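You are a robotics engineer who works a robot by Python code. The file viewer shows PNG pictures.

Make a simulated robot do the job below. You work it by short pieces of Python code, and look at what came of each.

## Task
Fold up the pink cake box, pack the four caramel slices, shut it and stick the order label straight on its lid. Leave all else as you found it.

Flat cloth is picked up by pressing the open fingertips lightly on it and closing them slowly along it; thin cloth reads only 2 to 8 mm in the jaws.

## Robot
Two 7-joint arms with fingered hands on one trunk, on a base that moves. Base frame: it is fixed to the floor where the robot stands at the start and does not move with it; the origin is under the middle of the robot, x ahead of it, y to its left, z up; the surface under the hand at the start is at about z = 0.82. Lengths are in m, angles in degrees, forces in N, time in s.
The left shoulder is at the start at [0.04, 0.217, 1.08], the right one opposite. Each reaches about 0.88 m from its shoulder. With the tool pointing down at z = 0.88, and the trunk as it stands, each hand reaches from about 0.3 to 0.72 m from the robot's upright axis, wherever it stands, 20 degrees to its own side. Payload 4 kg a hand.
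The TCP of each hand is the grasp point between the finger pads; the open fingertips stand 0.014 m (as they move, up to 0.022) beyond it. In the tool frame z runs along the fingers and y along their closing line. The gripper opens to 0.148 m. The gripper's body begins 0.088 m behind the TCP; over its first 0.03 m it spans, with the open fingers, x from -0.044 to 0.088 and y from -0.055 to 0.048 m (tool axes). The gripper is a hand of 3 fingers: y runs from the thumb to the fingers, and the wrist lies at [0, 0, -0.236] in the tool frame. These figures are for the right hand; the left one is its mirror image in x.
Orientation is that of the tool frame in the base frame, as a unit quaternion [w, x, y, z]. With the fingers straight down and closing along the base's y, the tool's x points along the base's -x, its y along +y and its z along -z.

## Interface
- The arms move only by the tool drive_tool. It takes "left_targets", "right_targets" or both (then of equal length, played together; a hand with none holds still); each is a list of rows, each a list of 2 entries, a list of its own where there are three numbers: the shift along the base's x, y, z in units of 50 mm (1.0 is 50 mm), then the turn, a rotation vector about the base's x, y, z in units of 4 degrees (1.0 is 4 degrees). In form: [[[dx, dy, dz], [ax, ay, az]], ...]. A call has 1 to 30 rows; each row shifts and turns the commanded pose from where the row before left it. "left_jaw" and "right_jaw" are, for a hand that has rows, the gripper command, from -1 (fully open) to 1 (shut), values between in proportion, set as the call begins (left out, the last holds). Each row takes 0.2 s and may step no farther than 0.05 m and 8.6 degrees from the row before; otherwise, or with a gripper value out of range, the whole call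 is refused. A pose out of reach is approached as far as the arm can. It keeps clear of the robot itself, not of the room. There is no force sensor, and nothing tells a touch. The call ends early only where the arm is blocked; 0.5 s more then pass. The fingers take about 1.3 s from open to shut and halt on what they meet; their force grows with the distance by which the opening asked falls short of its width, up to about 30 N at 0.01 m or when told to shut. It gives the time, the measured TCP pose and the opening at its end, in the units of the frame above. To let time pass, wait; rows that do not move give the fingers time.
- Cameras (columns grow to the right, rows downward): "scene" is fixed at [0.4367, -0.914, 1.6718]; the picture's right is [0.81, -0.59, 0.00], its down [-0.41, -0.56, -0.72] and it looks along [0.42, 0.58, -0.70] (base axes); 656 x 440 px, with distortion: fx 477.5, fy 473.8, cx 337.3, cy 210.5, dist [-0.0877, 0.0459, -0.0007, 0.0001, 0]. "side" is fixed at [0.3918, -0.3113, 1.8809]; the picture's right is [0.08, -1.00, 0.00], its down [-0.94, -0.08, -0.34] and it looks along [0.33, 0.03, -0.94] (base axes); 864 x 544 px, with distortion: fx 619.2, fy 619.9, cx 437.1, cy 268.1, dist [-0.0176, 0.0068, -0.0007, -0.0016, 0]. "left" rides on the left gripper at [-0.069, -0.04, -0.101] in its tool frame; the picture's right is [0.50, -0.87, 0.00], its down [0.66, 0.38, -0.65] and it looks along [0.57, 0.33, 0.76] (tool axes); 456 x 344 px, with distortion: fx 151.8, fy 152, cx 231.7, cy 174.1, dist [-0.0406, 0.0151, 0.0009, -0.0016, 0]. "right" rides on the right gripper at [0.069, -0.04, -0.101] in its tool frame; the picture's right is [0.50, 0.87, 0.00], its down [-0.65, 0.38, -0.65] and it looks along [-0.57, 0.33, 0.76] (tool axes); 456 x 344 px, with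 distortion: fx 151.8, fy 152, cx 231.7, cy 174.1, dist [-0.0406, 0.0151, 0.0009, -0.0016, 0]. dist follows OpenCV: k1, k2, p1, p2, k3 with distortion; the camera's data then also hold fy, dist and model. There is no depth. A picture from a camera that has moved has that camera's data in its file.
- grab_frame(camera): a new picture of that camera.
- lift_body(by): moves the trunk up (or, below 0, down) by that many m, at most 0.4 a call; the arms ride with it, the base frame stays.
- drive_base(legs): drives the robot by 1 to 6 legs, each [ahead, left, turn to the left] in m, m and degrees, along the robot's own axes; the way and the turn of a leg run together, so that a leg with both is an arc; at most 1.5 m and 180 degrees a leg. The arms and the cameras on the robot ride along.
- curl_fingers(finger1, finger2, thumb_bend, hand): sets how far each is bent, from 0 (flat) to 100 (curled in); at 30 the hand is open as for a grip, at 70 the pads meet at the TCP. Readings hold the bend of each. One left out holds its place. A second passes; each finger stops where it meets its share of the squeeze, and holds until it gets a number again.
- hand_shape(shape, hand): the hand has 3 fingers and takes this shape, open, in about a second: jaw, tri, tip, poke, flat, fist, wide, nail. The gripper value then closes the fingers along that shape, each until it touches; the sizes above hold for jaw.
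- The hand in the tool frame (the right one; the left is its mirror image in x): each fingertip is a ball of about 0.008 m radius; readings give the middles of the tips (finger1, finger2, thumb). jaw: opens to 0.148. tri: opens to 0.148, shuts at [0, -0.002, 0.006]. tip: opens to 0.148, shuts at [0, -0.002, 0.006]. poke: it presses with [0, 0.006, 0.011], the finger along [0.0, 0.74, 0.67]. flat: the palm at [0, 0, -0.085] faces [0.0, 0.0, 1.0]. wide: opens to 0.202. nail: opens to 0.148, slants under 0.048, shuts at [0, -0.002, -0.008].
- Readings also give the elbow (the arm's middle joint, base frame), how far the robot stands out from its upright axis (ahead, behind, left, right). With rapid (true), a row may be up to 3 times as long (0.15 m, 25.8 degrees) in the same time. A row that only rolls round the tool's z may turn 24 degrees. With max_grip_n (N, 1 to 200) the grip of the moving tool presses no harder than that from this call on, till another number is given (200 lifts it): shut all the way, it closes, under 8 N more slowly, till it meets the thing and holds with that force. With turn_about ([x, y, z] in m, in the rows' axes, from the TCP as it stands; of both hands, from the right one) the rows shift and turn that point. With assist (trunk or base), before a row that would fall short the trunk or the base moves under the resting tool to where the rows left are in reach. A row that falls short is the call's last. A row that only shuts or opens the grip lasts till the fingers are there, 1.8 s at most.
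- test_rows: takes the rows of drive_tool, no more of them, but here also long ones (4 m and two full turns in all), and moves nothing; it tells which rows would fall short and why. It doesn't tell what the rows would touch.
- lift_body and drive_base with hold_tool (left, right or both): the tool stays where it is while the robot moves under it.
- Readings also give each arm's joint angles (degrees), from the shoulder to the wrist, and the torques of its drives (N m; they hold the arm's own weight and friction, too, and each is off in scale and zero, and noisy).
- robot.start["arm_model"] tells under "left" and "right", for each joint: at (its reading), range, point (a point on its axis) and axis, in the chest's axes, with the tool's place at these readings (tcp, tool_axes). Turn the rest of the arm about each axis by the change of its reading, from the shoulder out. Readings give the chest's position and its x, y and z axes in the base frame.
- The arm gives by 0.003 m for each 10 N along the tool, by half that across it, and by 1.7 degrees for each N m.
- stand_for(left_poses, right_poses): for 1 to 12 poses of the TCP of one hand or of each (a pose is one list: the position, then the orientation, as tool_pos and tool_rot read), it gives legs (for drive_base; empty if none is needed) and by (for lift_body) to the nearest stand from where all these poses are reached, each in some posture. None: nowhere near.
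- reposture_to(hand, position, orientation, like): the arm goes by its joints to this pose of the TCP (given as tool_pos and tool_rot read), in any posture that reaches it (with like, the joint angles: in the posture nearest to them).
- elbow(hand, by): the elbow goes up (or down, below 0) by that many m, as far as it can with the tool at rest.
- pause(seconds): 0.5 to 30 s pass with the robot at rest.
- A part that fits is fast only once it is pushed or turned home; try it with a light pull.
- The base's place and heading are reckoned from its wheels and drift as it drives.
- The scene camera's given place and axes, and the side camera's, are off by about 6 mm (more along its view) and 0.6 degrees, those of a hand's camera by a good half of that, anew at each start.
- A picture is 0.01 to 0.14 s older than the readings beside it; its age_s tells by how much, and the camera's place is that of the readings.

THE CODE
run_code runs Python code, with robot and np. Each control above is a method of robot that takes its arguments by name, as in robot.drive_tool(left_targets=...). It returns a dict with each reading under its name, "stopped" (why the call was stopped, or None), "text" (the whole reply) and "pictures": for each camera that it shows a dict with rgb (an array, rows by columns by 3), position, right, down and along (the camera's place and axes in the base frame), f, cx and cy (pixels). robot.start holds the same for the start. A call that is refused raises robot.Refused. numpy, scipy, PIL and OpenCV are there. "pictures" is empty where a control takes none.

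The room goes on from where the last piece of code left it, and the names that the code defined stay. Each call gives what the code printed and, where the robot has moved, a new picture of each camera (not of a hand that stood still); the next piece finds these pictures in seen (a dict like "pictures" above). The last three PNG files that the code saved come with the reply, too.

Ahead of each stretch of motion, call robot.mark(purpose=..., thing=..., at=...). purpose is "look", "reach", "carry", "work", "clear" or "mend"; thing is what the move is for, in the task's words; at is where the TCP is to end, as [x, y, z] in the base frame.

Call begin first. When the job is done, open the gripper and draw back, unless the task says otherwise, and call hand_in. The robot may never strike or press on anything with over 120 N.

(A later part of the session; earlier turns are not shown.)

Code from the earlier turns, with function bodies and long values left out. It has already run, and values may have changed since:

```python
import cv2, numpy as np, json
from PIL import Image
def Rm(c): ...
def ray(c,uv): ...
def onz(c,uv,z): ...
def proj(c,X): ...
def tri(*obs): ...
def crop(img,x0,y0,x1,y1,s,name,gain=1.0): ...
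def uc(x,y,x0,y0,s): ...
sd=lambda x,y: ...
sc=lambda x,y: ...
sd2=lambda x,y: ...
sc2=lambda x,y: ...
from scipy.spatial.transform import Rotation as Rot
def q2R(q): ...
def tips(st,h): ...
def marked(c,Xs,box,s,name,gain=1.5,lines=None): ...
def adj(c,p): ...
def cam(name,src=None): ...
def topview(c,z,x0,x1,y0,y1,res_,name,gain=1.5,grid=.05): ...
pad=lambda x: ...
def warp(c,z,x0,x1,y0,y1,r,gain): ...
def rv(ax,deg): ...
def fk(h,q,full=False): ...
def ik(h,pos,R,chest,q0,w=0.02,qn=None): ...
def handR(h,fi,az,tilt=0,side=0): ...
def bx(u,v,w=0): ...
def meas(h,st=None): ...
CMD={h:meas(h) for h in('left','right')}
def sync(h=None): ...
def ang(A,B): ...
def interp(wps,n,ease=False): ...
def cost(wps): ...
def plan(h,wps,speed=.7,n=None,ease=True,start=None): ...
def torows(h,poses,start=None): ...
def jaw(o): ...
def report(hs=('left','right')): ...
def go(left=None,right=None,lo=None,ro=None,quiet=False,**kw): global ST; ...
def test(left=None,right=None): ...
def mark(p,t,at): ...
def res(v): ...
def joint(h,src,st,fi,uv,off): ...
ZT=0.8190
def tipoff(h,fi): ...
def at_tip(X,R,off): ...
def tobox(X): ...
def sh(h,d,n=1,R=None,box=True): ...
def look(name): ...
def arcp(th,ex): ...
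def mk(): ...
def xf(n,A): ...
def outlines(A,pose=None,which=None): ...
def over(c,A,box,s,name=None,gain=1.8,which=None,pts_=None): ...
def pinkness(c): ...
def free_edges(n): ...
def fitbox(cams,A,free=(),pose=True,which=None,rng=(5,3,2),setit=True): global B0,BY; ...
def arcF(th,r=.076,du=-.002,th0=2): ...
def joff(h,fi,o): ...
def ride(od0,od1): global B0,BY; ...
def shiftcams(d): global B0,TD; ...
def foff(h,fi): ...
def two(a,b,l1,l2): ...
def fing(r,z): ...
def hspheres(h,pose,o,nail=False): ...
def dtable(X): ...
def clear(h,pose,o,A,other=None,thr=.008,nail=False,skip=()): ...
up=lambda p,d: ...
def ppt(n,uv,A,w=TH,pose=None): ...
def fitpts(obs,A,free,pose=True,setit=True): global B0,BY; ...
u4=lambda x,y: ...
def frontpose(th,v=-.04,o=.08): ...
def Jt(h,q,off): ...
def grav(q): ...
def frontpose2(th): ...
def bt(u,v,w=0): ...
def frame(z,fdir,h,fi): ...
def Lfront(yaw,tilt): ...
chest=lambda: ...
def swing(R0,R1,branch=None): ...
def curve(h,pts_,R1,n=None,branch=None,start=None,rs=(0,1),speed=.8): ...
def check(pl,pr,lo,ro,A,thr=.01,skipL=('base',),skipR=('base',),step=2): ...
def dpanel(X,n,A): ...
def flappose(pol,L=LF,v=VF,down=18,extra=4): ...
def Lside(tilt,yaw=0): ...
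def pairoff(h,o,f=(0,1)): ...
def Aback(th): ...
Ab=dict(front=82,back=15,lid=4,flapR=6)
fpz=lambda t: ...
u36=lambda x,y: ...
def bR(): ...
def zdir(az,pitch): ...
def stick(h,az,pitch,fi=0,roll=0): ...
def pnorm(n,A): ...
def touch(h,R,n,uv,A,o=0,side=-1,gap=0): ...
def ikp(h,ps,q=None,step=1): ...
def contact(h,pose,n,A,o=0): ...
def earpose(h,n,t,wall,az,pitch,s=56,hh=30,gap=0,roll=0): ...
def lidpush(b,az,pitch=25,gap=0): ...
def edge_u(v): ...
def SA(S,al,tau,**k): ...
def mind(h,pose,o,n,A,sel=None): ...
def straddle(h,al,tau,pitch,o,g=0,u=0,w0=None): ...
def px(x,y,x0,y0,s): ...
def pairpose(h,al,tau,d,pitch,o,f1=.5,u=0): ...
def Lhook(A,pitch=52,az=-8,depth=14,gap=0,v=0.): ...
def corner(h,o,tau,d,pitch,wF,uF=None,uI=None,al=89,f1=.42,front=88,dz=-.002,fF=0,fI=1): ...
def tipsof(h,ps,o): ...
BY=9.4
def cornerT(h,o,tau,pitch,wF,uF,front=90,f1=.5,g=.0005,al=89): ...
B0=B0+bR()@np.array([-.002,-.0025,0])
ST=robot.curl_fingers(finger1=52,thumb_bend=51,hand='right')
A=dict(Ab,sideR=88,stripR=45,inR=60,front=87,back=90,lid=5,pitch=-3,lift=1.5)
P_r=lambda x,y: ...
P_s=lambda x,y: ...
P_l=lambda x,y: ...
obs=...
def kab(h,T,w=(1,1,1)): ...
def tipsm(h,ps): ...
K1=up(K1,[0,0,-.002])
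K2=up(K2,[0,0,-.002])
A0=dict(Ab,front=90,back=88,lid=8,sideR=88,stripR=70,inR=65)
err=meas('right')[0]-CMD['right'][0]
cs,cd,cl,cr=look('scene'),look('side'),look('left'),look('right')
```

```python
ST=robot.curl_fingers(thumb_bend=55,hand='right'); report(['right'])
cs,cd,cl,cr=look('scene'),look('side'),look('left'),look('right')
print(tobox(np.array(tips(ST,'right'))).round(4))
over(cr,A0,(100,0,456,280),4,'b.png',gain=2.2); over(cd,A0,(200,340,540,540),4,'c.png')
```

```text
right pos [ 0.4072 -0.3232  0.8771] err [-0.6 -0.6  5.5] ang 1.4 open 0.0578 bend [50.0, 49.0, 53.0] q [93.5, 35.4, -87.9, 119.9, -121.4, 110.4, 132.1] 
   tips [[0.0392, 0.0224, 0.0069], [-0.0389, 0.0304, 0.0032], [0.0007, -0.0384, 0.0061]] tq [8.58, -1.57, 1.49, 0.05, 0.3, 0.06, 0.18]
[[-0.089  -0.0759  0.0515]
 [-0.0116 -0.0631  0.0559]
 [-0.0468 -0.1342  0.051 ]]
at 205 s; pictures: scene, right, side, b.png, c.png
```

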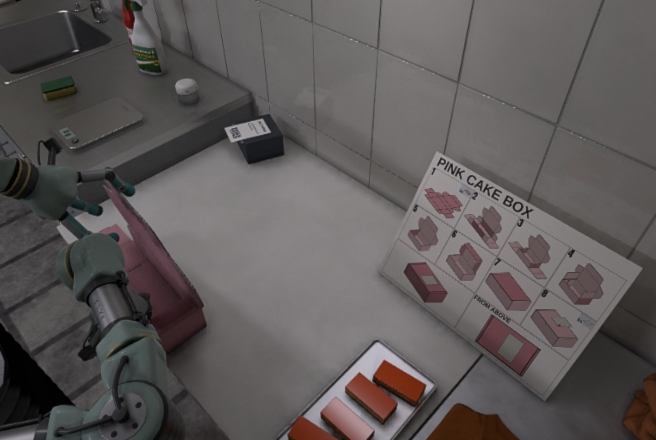

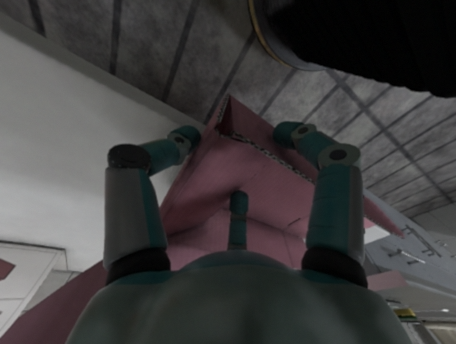

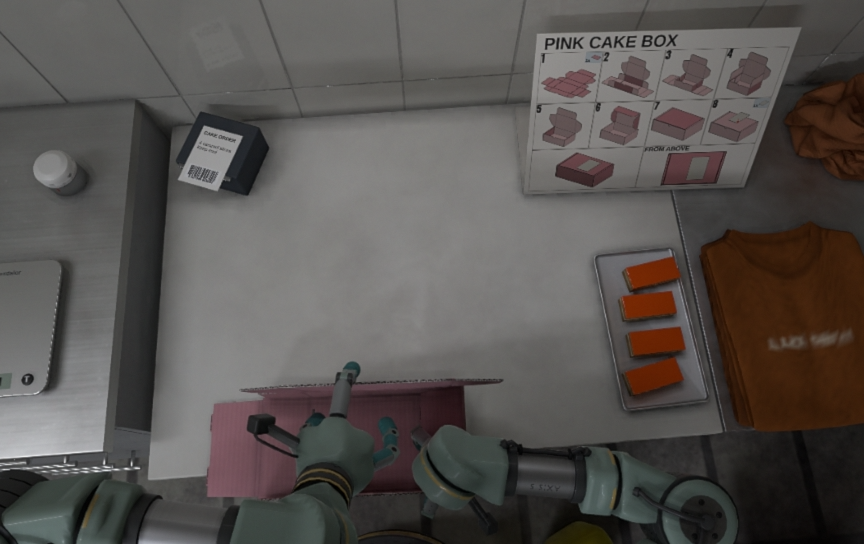

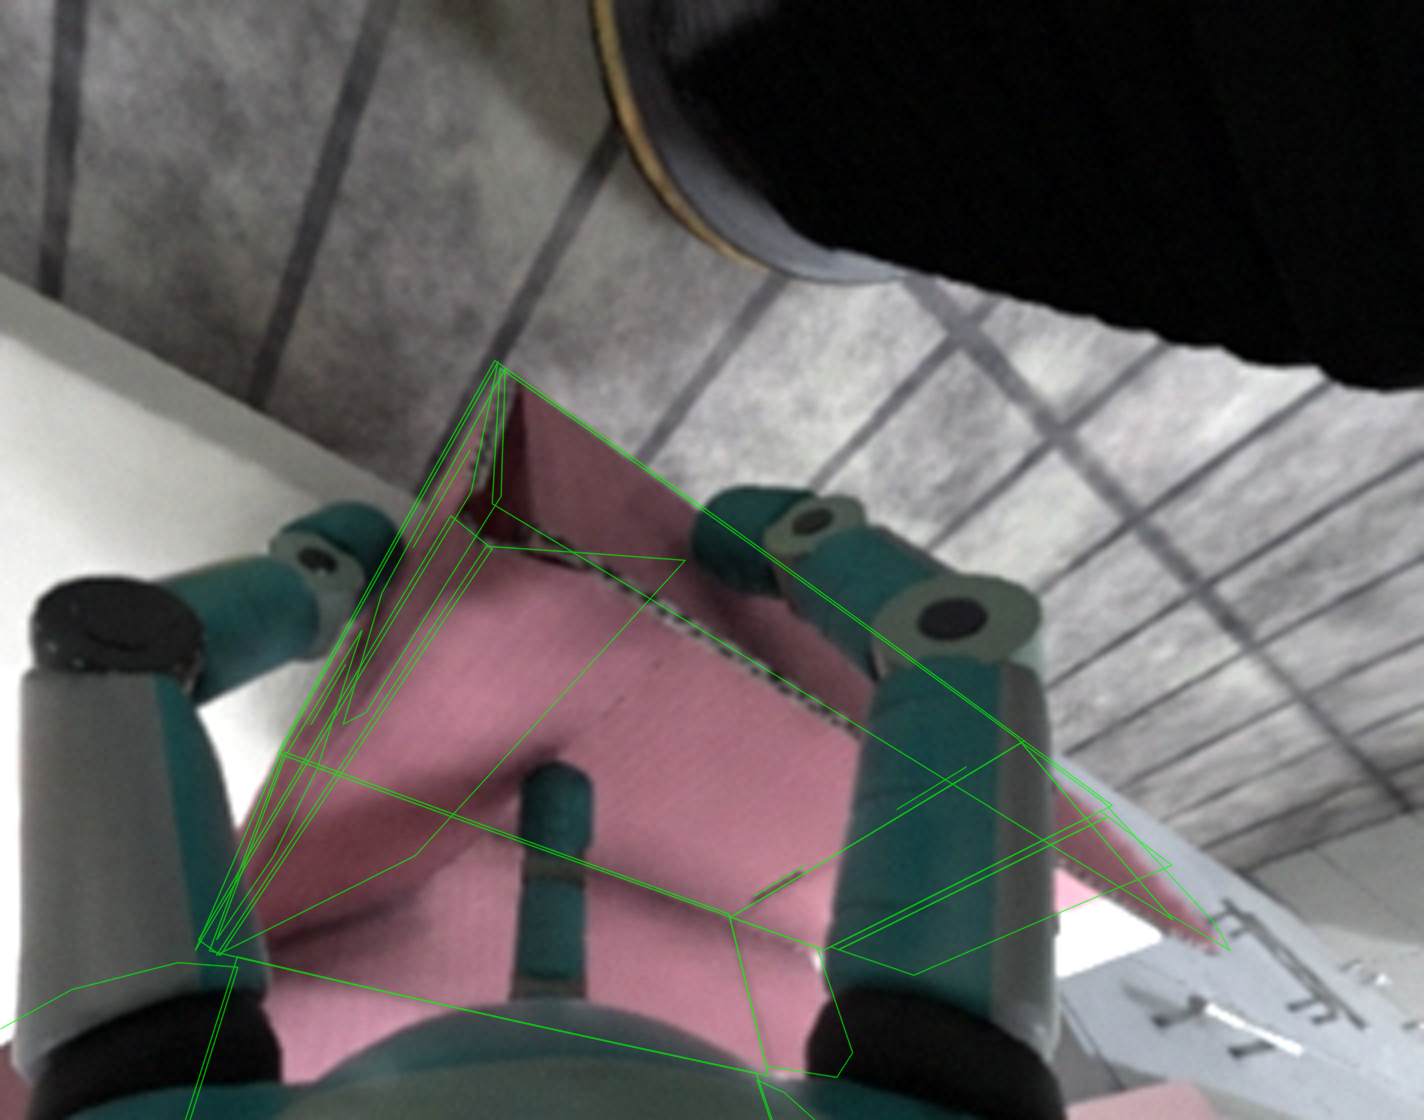

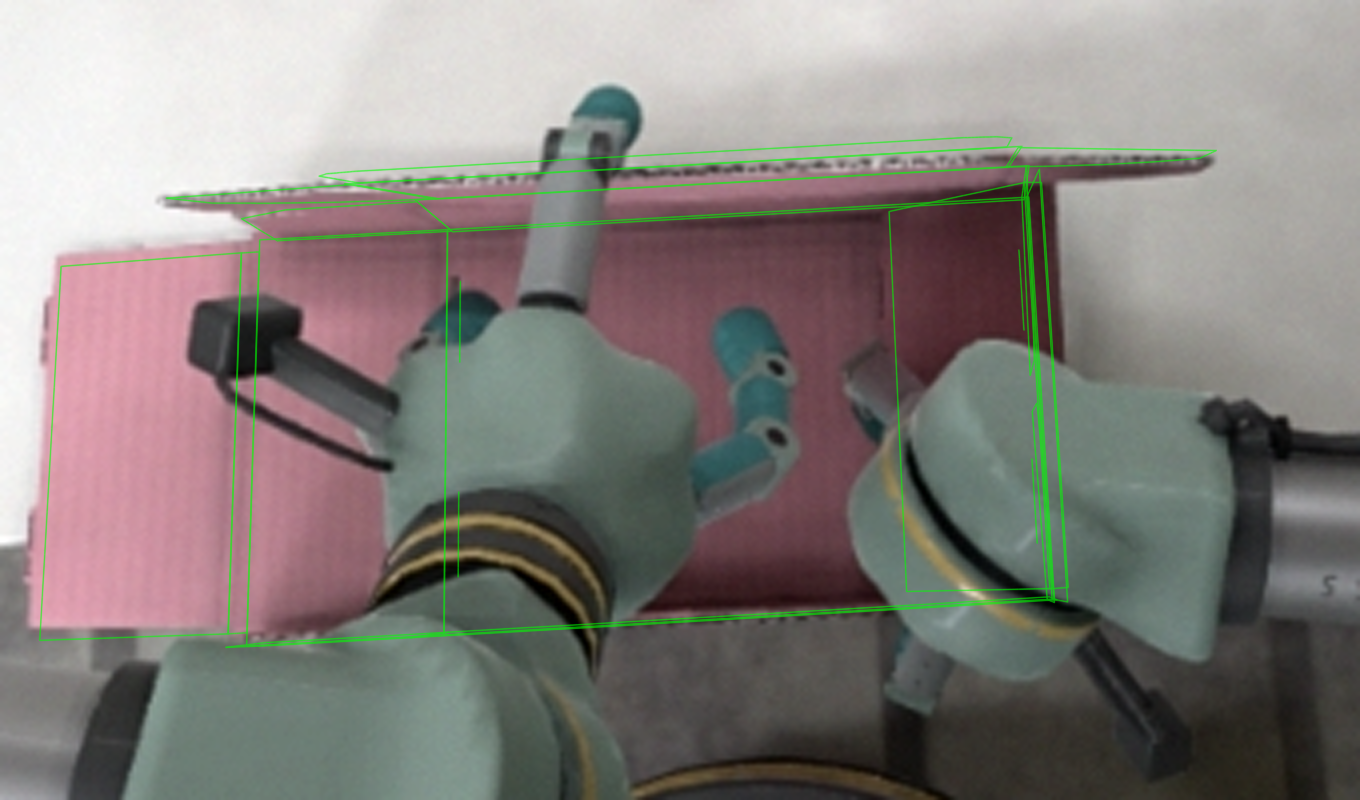

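```python
B0=B0+bR()@np.array([.0015,.002,0]); BY-=.55
mark('mend','pink cake box right side wall',CMD['right'][0])
ST=robot.curl_fingers(thumb_bend=48,hand='right'); report(['right']); print(tobox(np.array(tips(ST,'right'))).round(4))
def kab2(a,T,w=(1,1,1)):
    a=np.array(a); b=np.array([bx(*t) for t in T]); w=np.array(w,float); ca=w@a/w.sum(); cb=w@b/w.sum()
    R=Rot.align_vectors(b-cb,a-ca,weights=w)[0].as_matrix(); return (cb-R@ca,R)
ta=np.array(ST['right_fingertips']); ta[1]=[-.0384,.0233,.0061]
T1=kab2(ta,[(-.090,-.072,.060),(-.012,-.066,.068),(-.047,-.137,.050)])
T2=kab2(ta,[(-.090,-.064,.056),(-.012,-.057,.062),(-.047,-.129,.052)])
T1=up(T1,[0,-.001,-.001]);T2=up(T2,[0,-.001,-.001])
for K in(T1,T2): print([tobox(K[0]+K[1]@t).round(4).tolist() for t in ta],'z',(bR().T@K[1][:,2]).round(2),clear('right',K,.07,A0,(CMD['left'],.08),thr=.02,skip=('front','inR','sideR','stripR','earFR','earBR')))
```

```text
right pos [ 0.407  -0.3193  0.8752] err [-0.8  3.3  3.6] ang 1.2 open 0.0672 bend [50.0, 48.0, 48.0] q [93.4, 35.1, -88.0, 119.7, -121.3, 110.4, 132.1] 
   tips [[0.0378, 0.0227, 0.0073], [-0.0391, 0.031, 0.0034], [-0.0005, -0.0488, 0.0062]] tq [9.86, -0.04, 1.59, 0.13, 0.18, 0.48, 0.2]
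[[-0.0881 -0.0745  0.0494]
 [-0.012  -0.0607  0.0536]
 [-0.0448 -0.143   0.0488]]
[[-0.0893, -0.0715, 0.0594], [-0.0136, -0.067, 0.0669], [-0.0462, -0.1394, 0.0488]] z [ 0.07  0.21 -0.97] 
[[-0.0893, -0.0633, 0.0552], [-0.0135, -0.0579, 0.0609], [-0.0461, -0.1318, 0.0509]] z [ 0.05  0.11 -0.99] hand:wrist 6
at 206 s; pictures: scene, right, side
```

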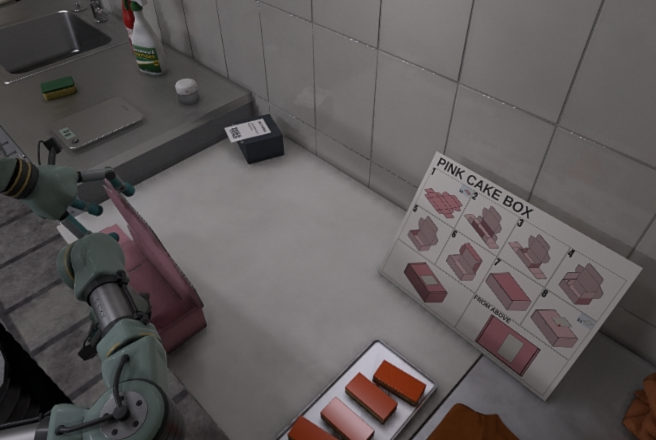

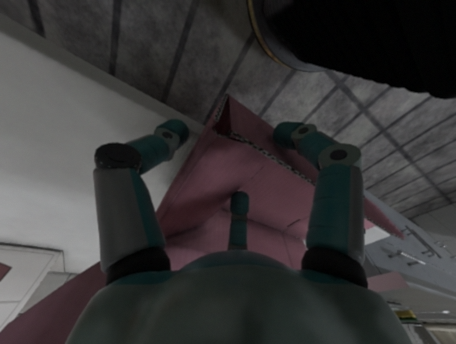

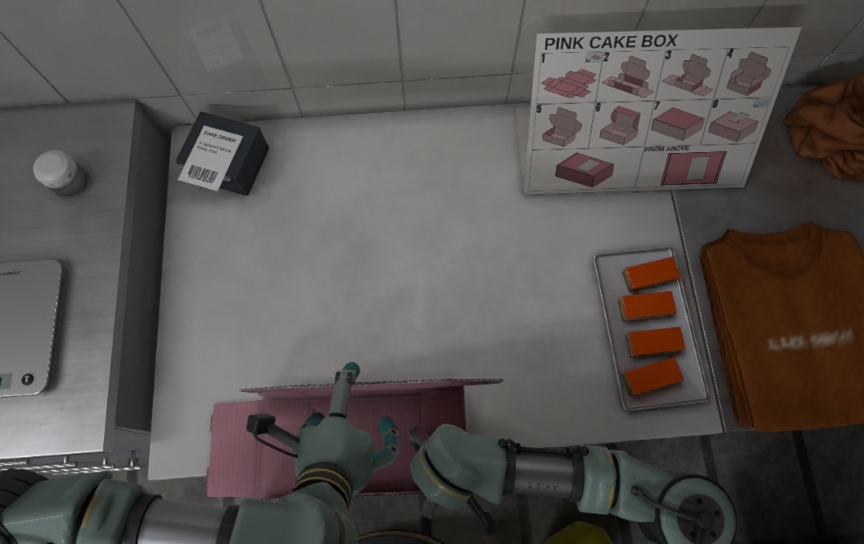

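```python
T1=up(T1,[0,.001,-.001]); T2=up(T2,[0,.001,-.002])
go(None,plan('right',[T1],n=2,ease=False)+plan('right',[T2],n=3,start=T1))
cs,cd,cl,cr=look('scene'),look('side'),look('left'),look('right')
print(tobox(np.array(tips(ST,'right'))).round(4))
A0.update(stripR=62,inR=58,sideR=89)
over(cr,A0,(100,0,456,280),4,'b.png',gain=2.2); over(cd,A0,(200,340,540,540),4,'c.png')
```

```text
right pos [ 0.4033 -0.3072  0.8806] err [-0.6  1.   1.4] ang 0.4 open 0.0624 bend [52.0, 49.0, 50.0] q [91.0, 36.9, -83.9, 123.5, -122.2, 106.9, 136.3] 
   tips [[0.0357, 0.0235, 0.0056], [-0.04, 0.0278, 0.0043], [0.0006, -0.0456, 0.0061]] tq [12.52, -0.76, 3.85, 0.07, 0.05, -0.15, 0.07]
[[-0.0878 -0.0603  0.0566]
 [-0.0127 -0.0516  0.0628]
 [-0.0481 -0.1266  0.0504]]
at 208 s; pictures: scene, right, side, b.png, c.png
```

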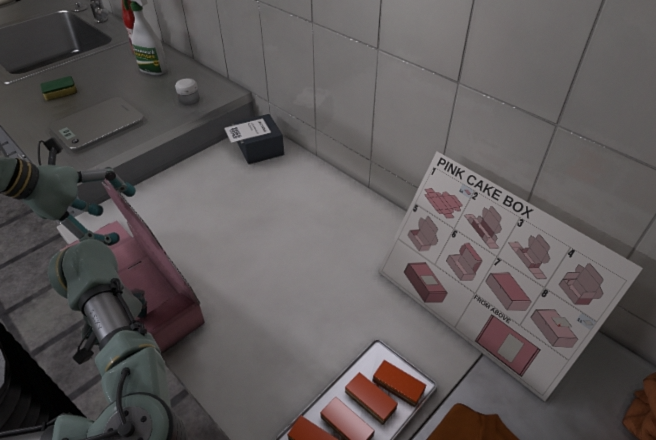

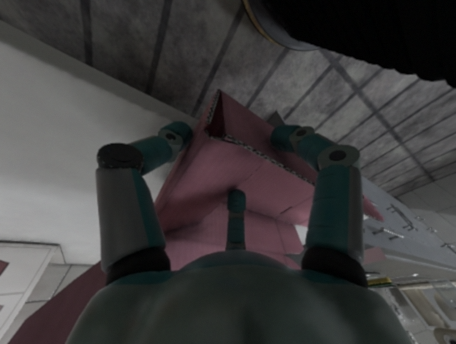

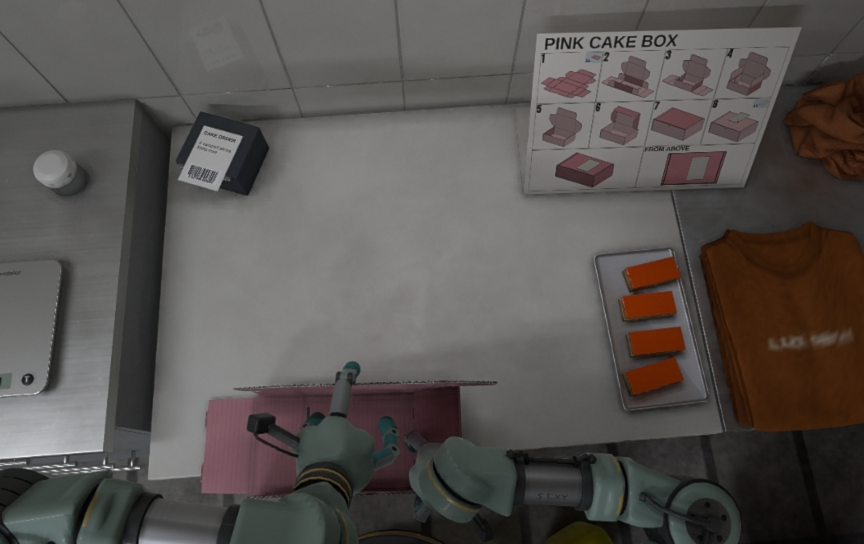

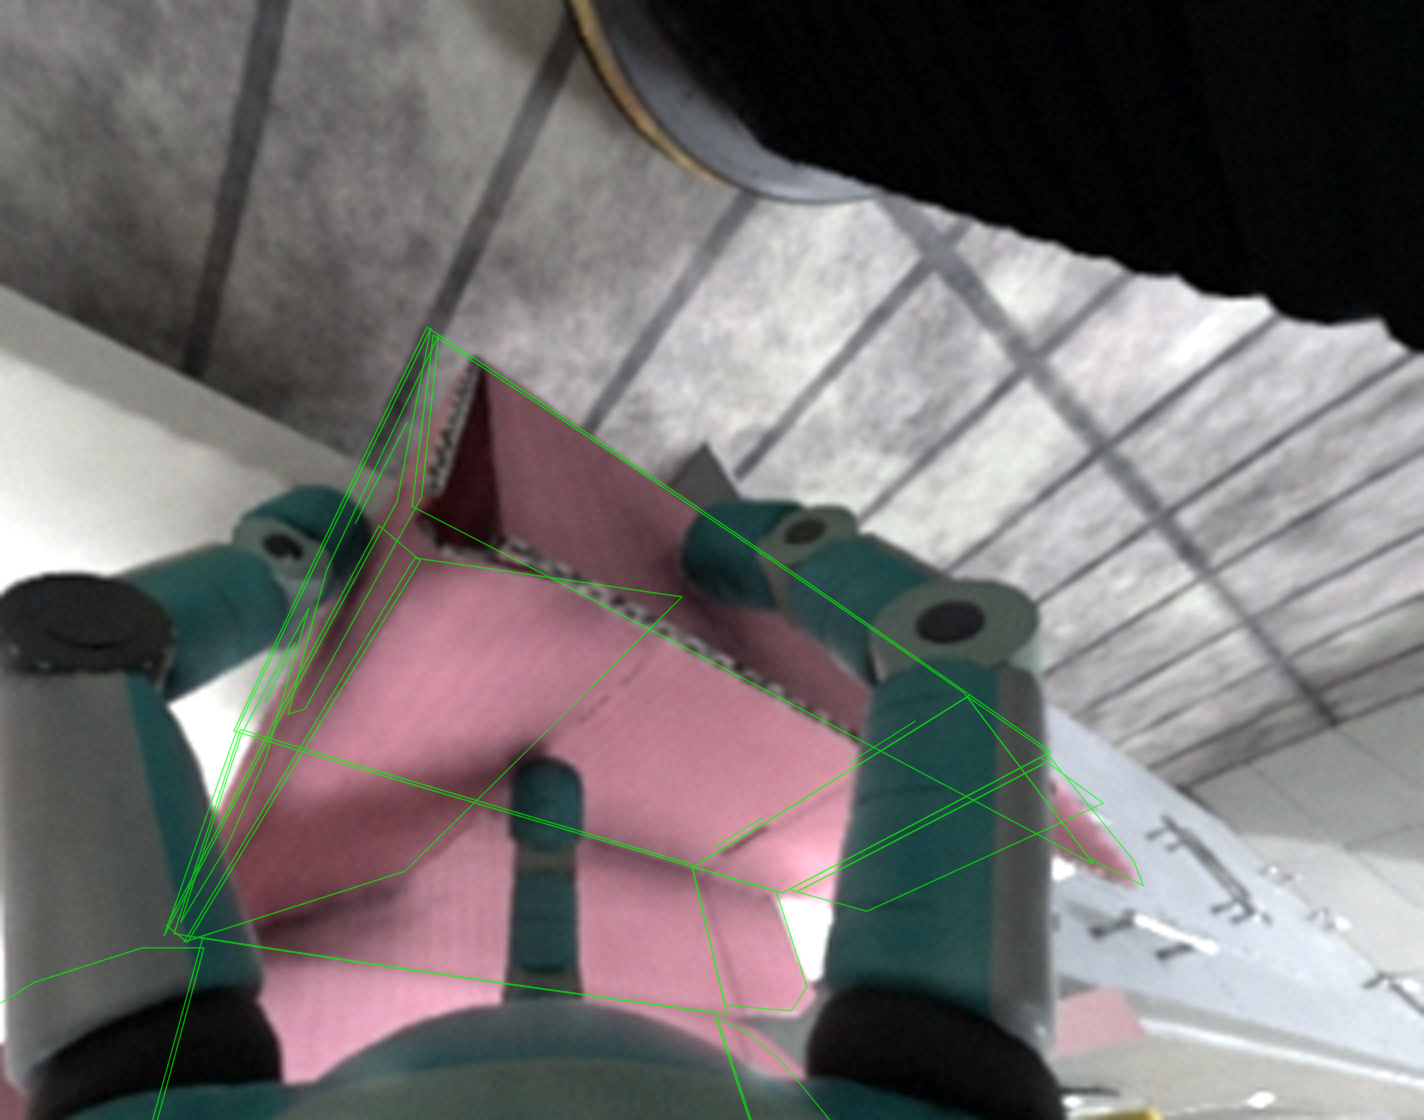

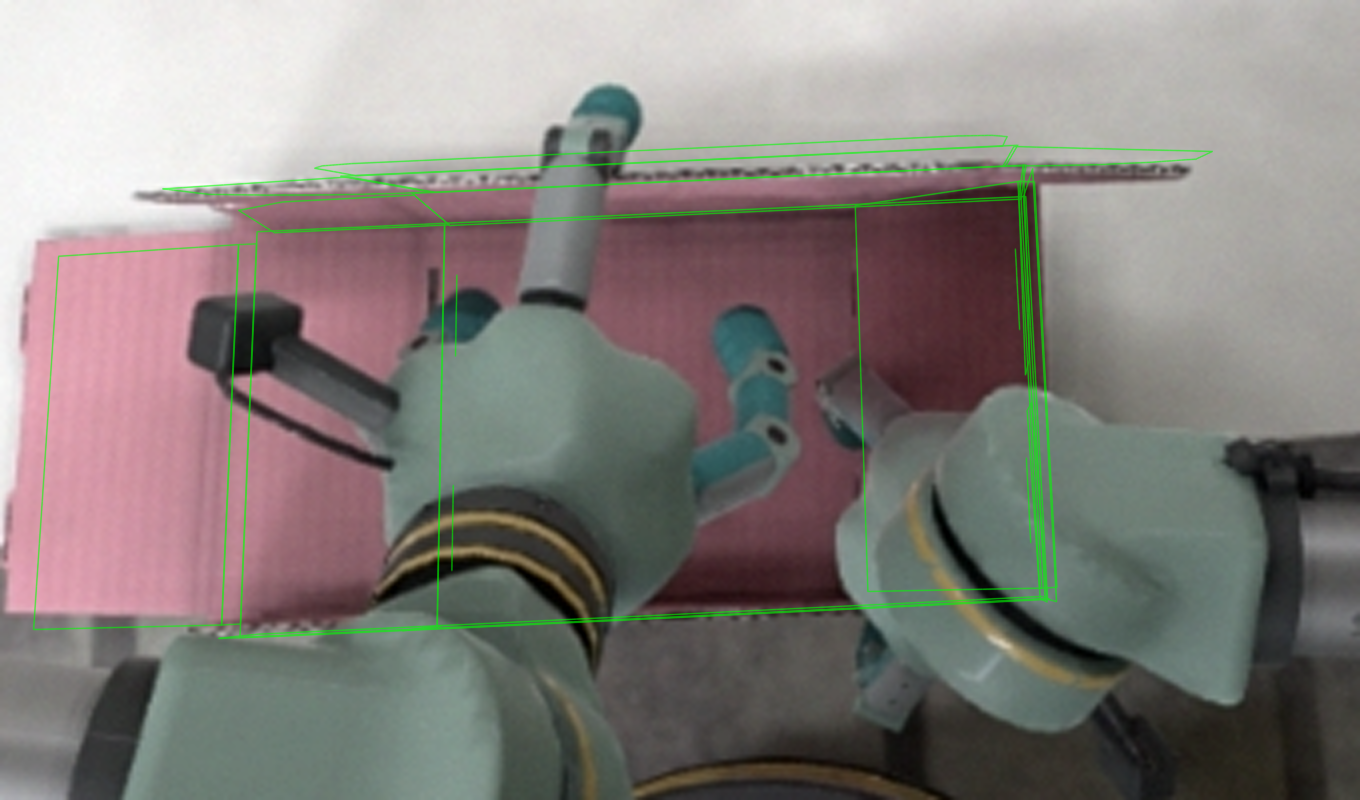

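```python
A=dict(Ab,sideR=81,stripR=62,inR=58,front=90,back=88,lid=8,pitch=-1,lift=1)
P_r=lambda x,y:px(x,y,100,0,4); P_d=lambda x,y:px(x,y,200,340,4)
obs=[(cr,'sideR',(-80,-122),P_r(478,358)),(cr,'sideR',(-80,-200.5),P_r(432,487)),(cr,'inR',(-75,-208),P_r(445,552)),(cr,'front',(-156,-120),P_r(503,545)),(cr,'back',(157,120),P_r(735,1020)),
(cd,'inL',(73.5,283),P_d(37,240)),(cd,'inL',(-73.5,283),P_d(8,610)),(cd,'flapR',(279,-180),P_d(1190,170)),(cd,'flapL',(279,180),P_d(135,193)),(cd,'base',(42,114.5),P_d(433,305))]
fitpts(obs,A,['sideR','stripR','inR','front','back','lid','pitch'],pose=True)
fitbox([cs,cd],A,free=('back','lid'),pose=True,which=['sideL','inL','stripL','lid','tuck','flapL','flapR','earBL'],setit=False)
print('R',tobox(np.array(tips(ST,'right'))).round(4),'\nL',tobox(np.array(tips(ST,'left'))).round(4), edge_u(-.1), edge_u(.28))
print('tuck top',tobox(ppt('tuck',[(381,0),(360,0)],A)).round(4))
over(cl,A,(0,0,456,300),3,'a.png'); over(cs,A,(30,160,250,400),5,'b.png')
```

```text
pts [ 0.4432 -0.2076  6.218 ] {'sideR': np.float64(82.3), 'stripR': np.float64(50.9), 'inR': np.float64(58.0), 'front': np.float64(92.6), 'back': np.float64(87.3), 'lid': np.float64(9.8), 'pitch': np.float64(-1.5)} res [1.2 0.4 0.5 2.3 1.2 0.9 1.2 1.8 1.6 0.4]
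fit 420 rms 0.73 [ 0.4439 -0.2075  6.758  88.5051  8.6361] ('back', 'lid')
R [[-0.0877 -0.0738  0.0566]
 [-0.0129 -0.0634  0.0628]
 [-0.0467 -0.1392  0.0504]] 
L [[ 0.0167  0.0516  0.2435]
 [ 0.0085 -0.0313  0.244 ]
 [ 0.0696  0.0054  0.2881]] -0.027412905087299603 -0.04724549340563212
tuck top [[ 0.0475 -0.      0.3023]
 [ 0.0507 -0.      0.2815]]
at 208 s; pictures: a.png, b.png
```

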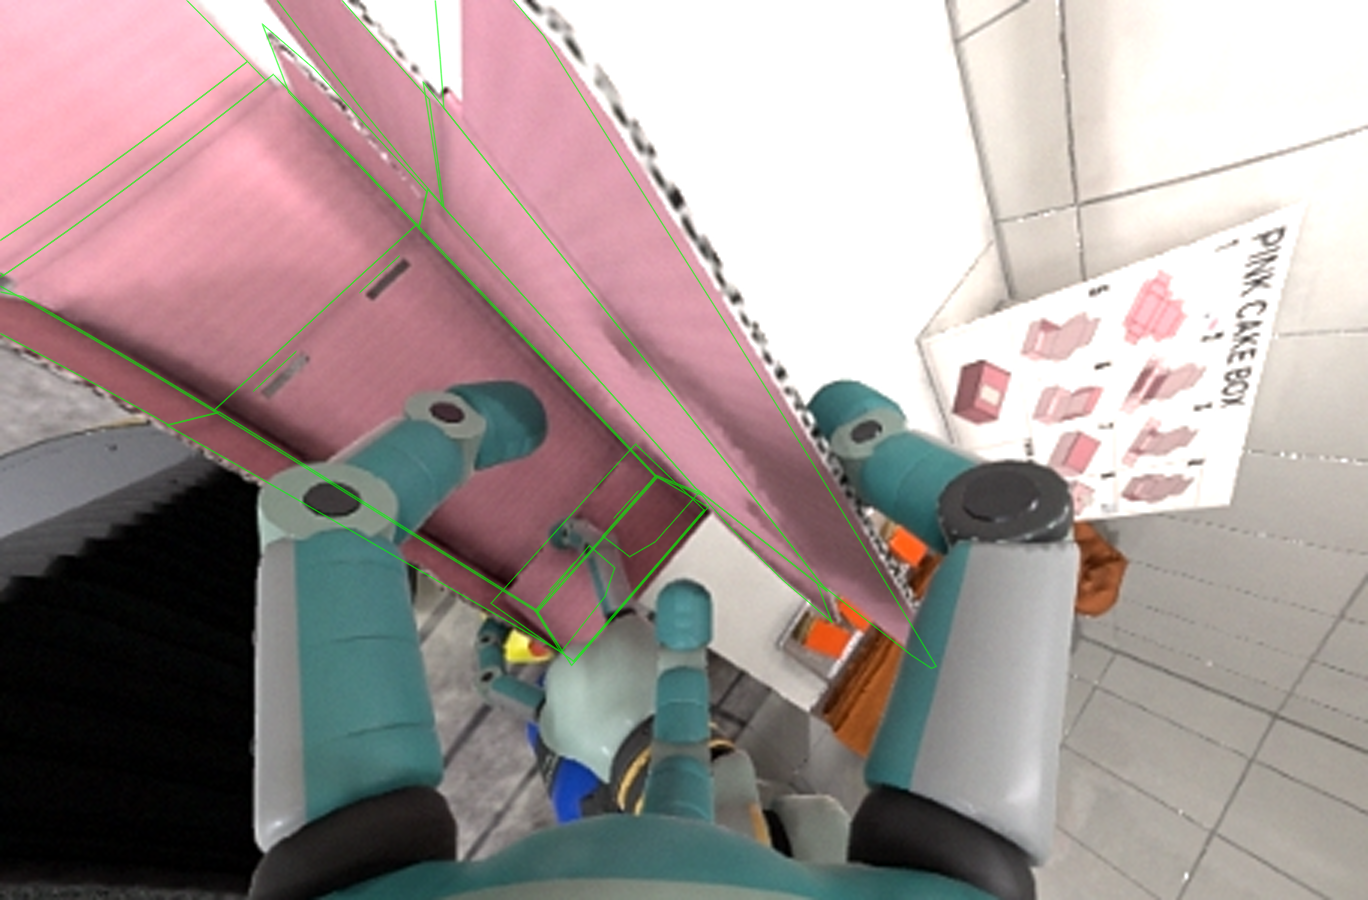

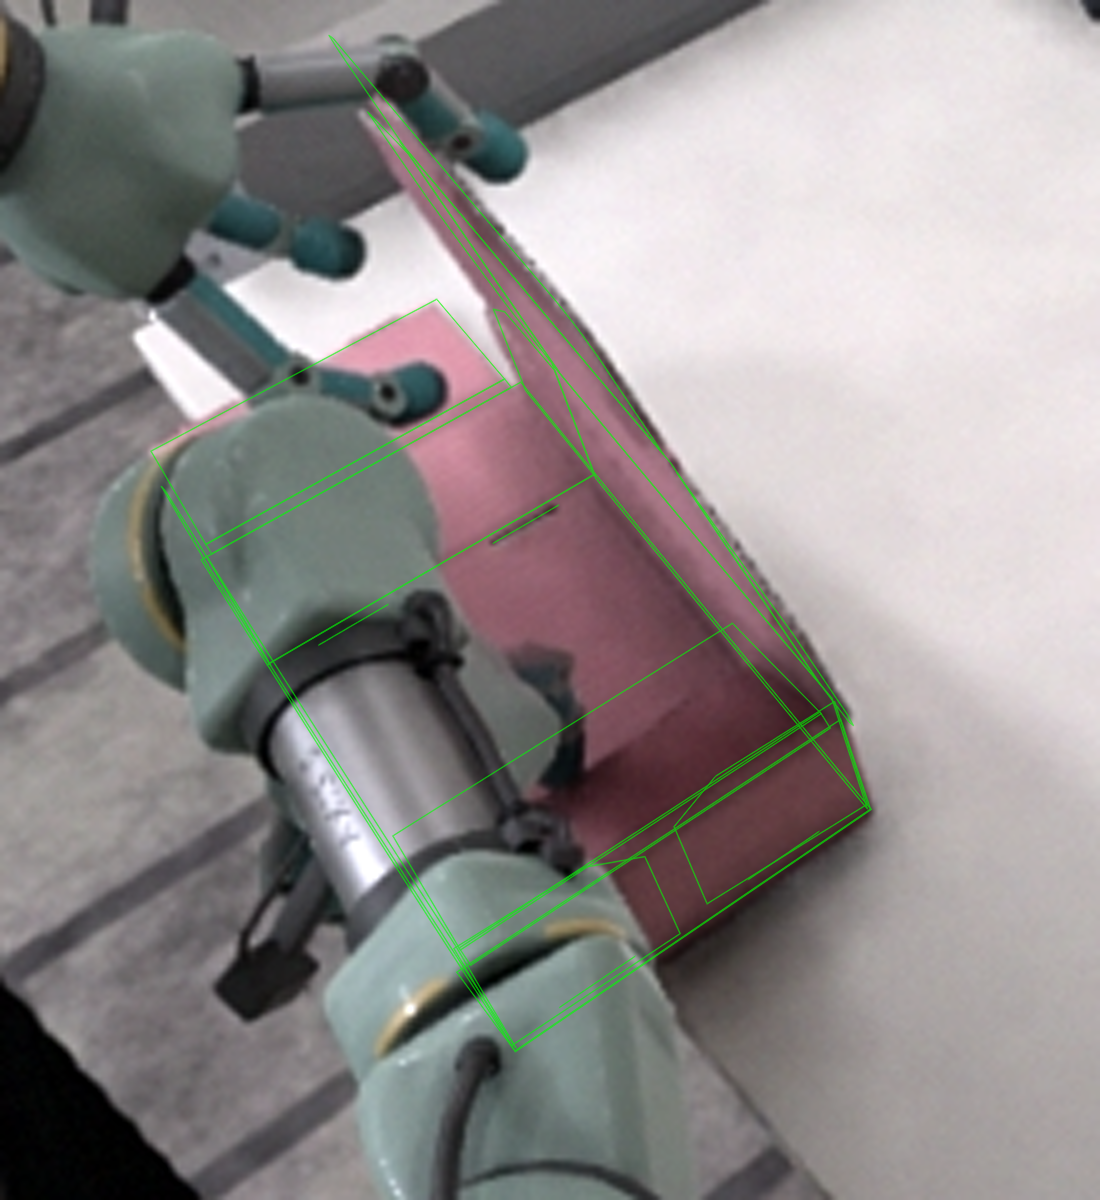

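```python
B0=np.array([.4436,-.2075,ZT]); BY=6.5
RL=frame(zdir(0,80),zdir(0,-10),'left',2)
G1=(bx(.0705,.02,.279)-RL@joff('left',2,.08),RL); G2=(bx(.0615,.02,.2775)-RL@np.array([0,0,.006]),RL)
print(clear('left',G1,.08,dict(A,lid=7),(CMD['right'],.07),thr=.03),ikp('left',[G1,G2]))
mark('mend','pink cake box lid',G2[0])
go(plan('left',[G1],speed=.7),None)
go(plan('left',[G2],n=3,ease=False),None,lo=0,max_grip_n=20)
cs,cd,cl,cr=look('scene'),look('side'),look('left'),look('right')
print('R',tobox(np.array(tips(ST,'right'))).round(4),'\nL',tobox(np.array(tips(ST,'left'))).round(4))
A.update(lid=7,back=88.5)
over(cl,A,(0,0,456,300),3,'a.png'); over(cs,A,(30,130,250,400),5,'b.png'); over(cd,A,(180,340,540,540),4,'c.png')
```

```text
tuck:f2p 22,f2m 10,f2d -1 | hand:f1p 19,f1m 21,f1d 30 [(array([ 122.,   12.,  -90.,   86., -109.,  118.,   37.]), np.float64(0.0)), (array([ 122.,   10.,  -94.,   75., -109.,  118.,   28.]), np.float64(0.0))]
left pos [ 0.4651 -0.1852  1.0954] err [ 1.7 -0.1 -0.2] ang 0.6 open 0.0798 bend [48.0, 49.0, 48.0] q [121.7, 12.7, -89.4, 86.7, -109.0, 118.4, 37.2] 
   tips [[-0.0421, 0.0234, 0.0061], [0.0415, 0.0241, 0.0065], [0.0004, -0.0482, 0.005]] tq [14.93, 2.87, 5.87, -0.67, 0.14, -0.24, -0.01]
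left pos [ 0.5041 -0.1815  1.1032] err [ 2.7 -0.7  0.8] ang 0.3 open 0.0667 bend [55.0, 56.0, 48.0] q [122.2, 9.8, -92.9, 76.1, -109.2, 118.5, 28.7] 
   tips [[-0.0296, 0.0171, 0.0061], [0.0298, 0.0167, 0.0061], [0.0004, -0.0482, 0.005]] tq [16.29, 2.28, 4.96, -1.01, 0.03, -0.26, -0.05]
R [[-0.087  -0.0746  0.0571]
 [-0.0125 -0.0648  0.0612]
 [-0.0472 -0.1417  0.05  ]] 
L [[ 0.0472  0.0485  0.2752]
 [ 0.0477 -0.0109  0.2754]
 [ 0.1114  0.0187  0.2875]]
at 211 s; pictures: scene, left, side, a.png, b.png, c.png
```

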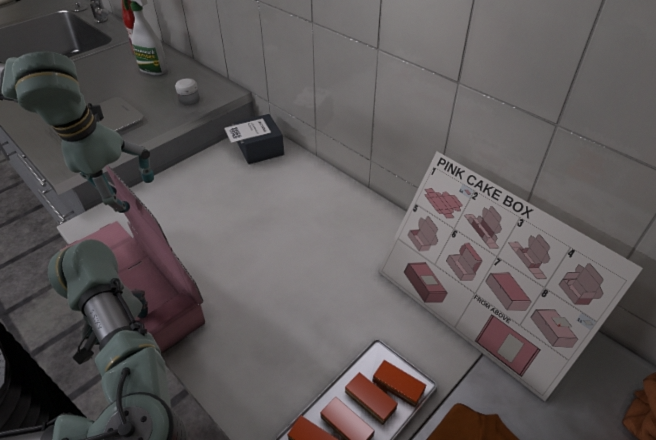

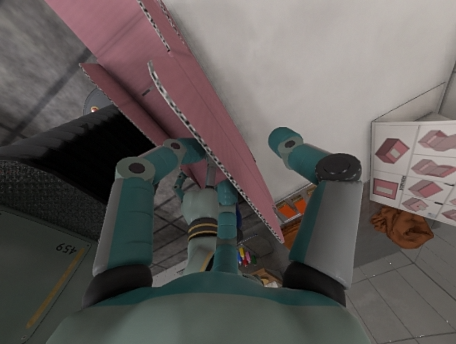

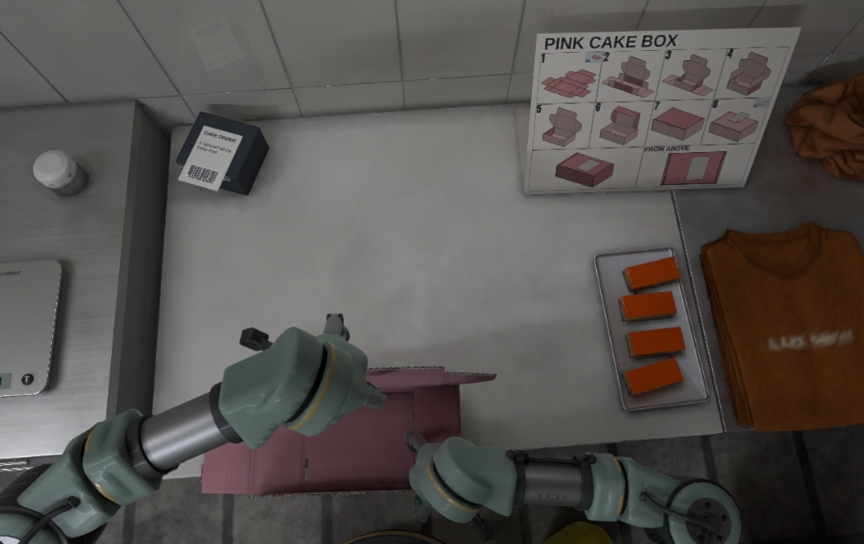

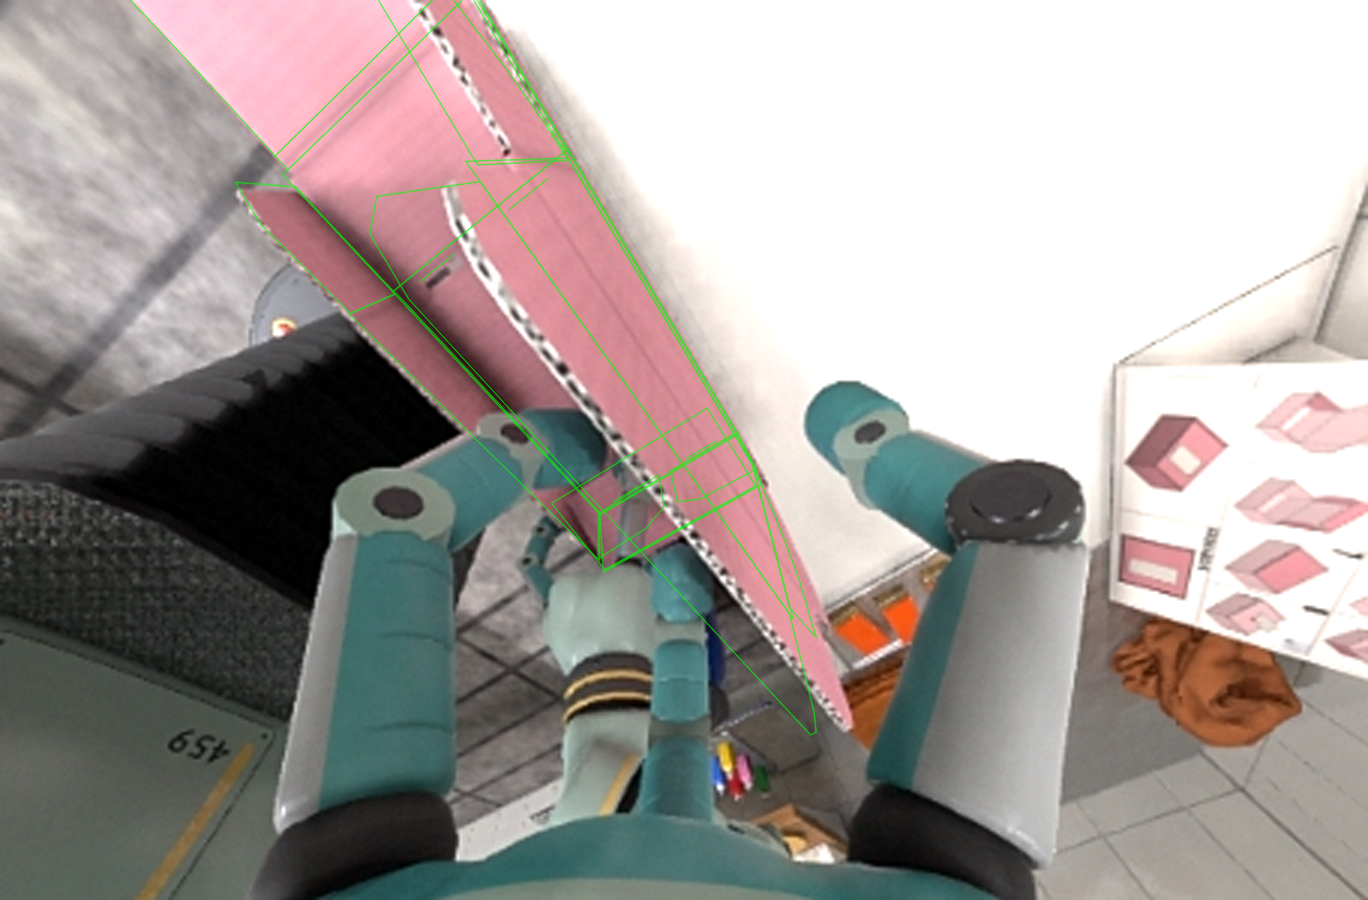

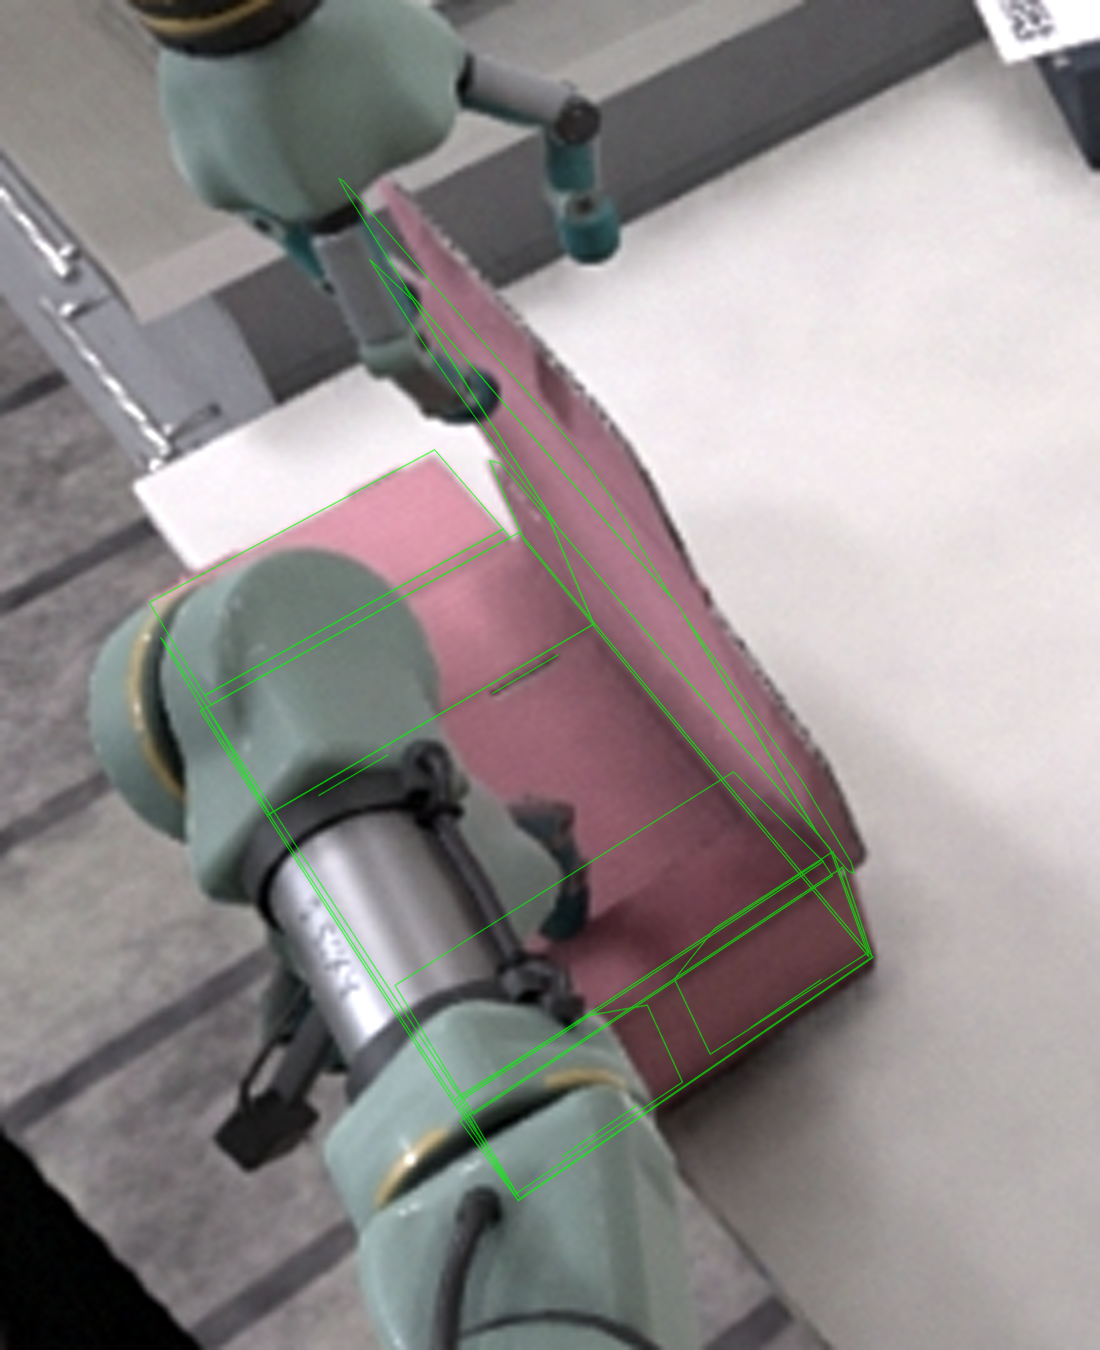

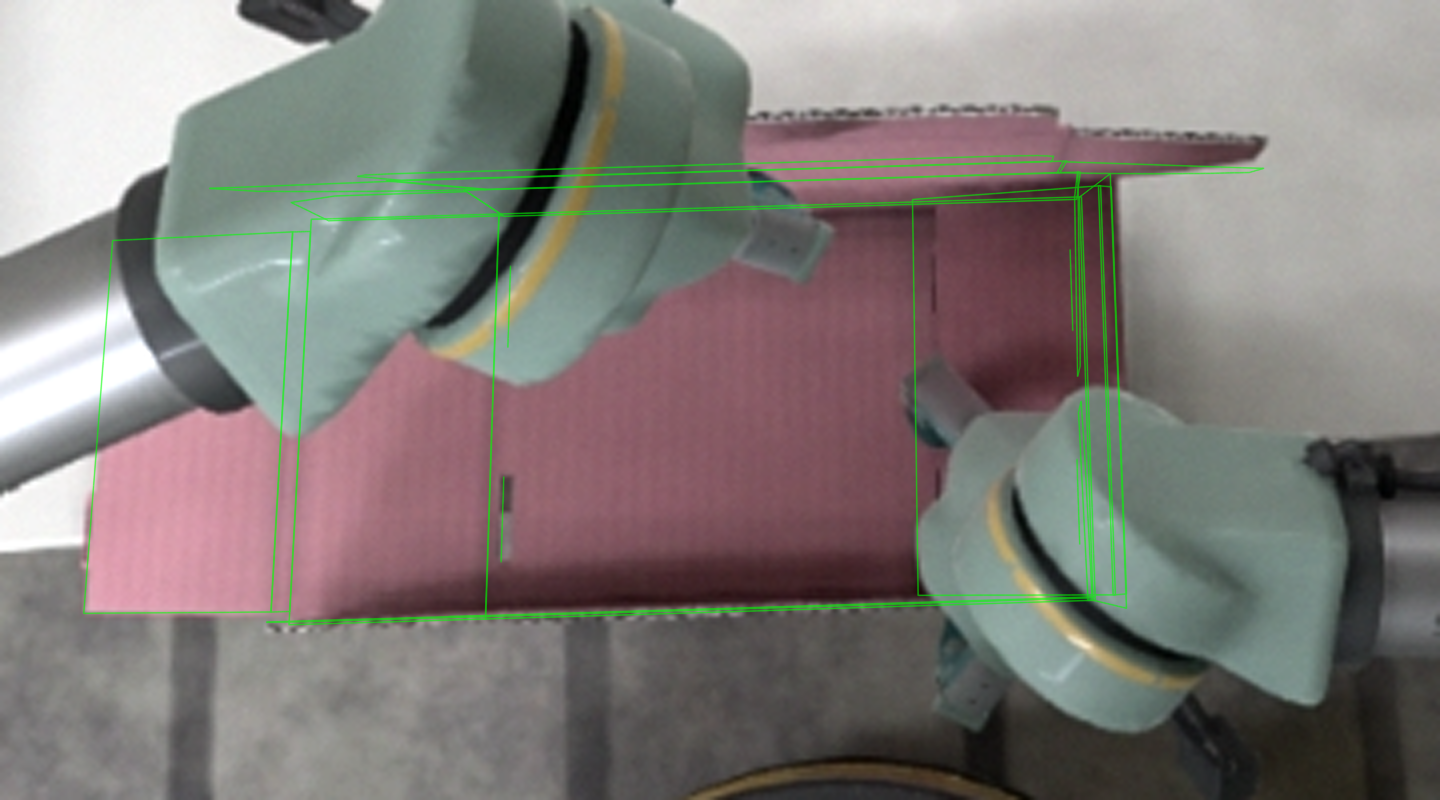

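```python
go([CMD['left']],None,lo=0)
print('L',tobox(np.array(tips(ST,'left'))).round(4))
if ST['left_opening']>.01:
    ST=robot.curl_fingers(finger1=70,finger2=70,thumb_bend=70,hand='left'); report(['left']); print('L',tobox(np.array(tips(ST,'left'))).round(4))
```

```text
left pos [ 0.5039 -0.1815  1.1031] err [ 2.5 -0.7  0.7] ang 0.3 open 0.0097 bend [70.0, 70.0, 63.0] q [122.2, 9.8, -92.8, 76.2, -109.2, 118.4, 28.8] 
   tips [[-0.0076, 0.0021, 0.0072], [0.0062, 0.0015, 0.0069], [0.0002, -0.0226, 0.0058]] tq [15.95, 2.95, 5.09, -0.89, 0.11, -0.3, -0.05]
L [[0.062  0.0266 0.2766]
 [0.0626 0.0128 0.2771]
 [0.0861 0.0189 0.2822]]
at 214 s; pictures: scene, left, side
```

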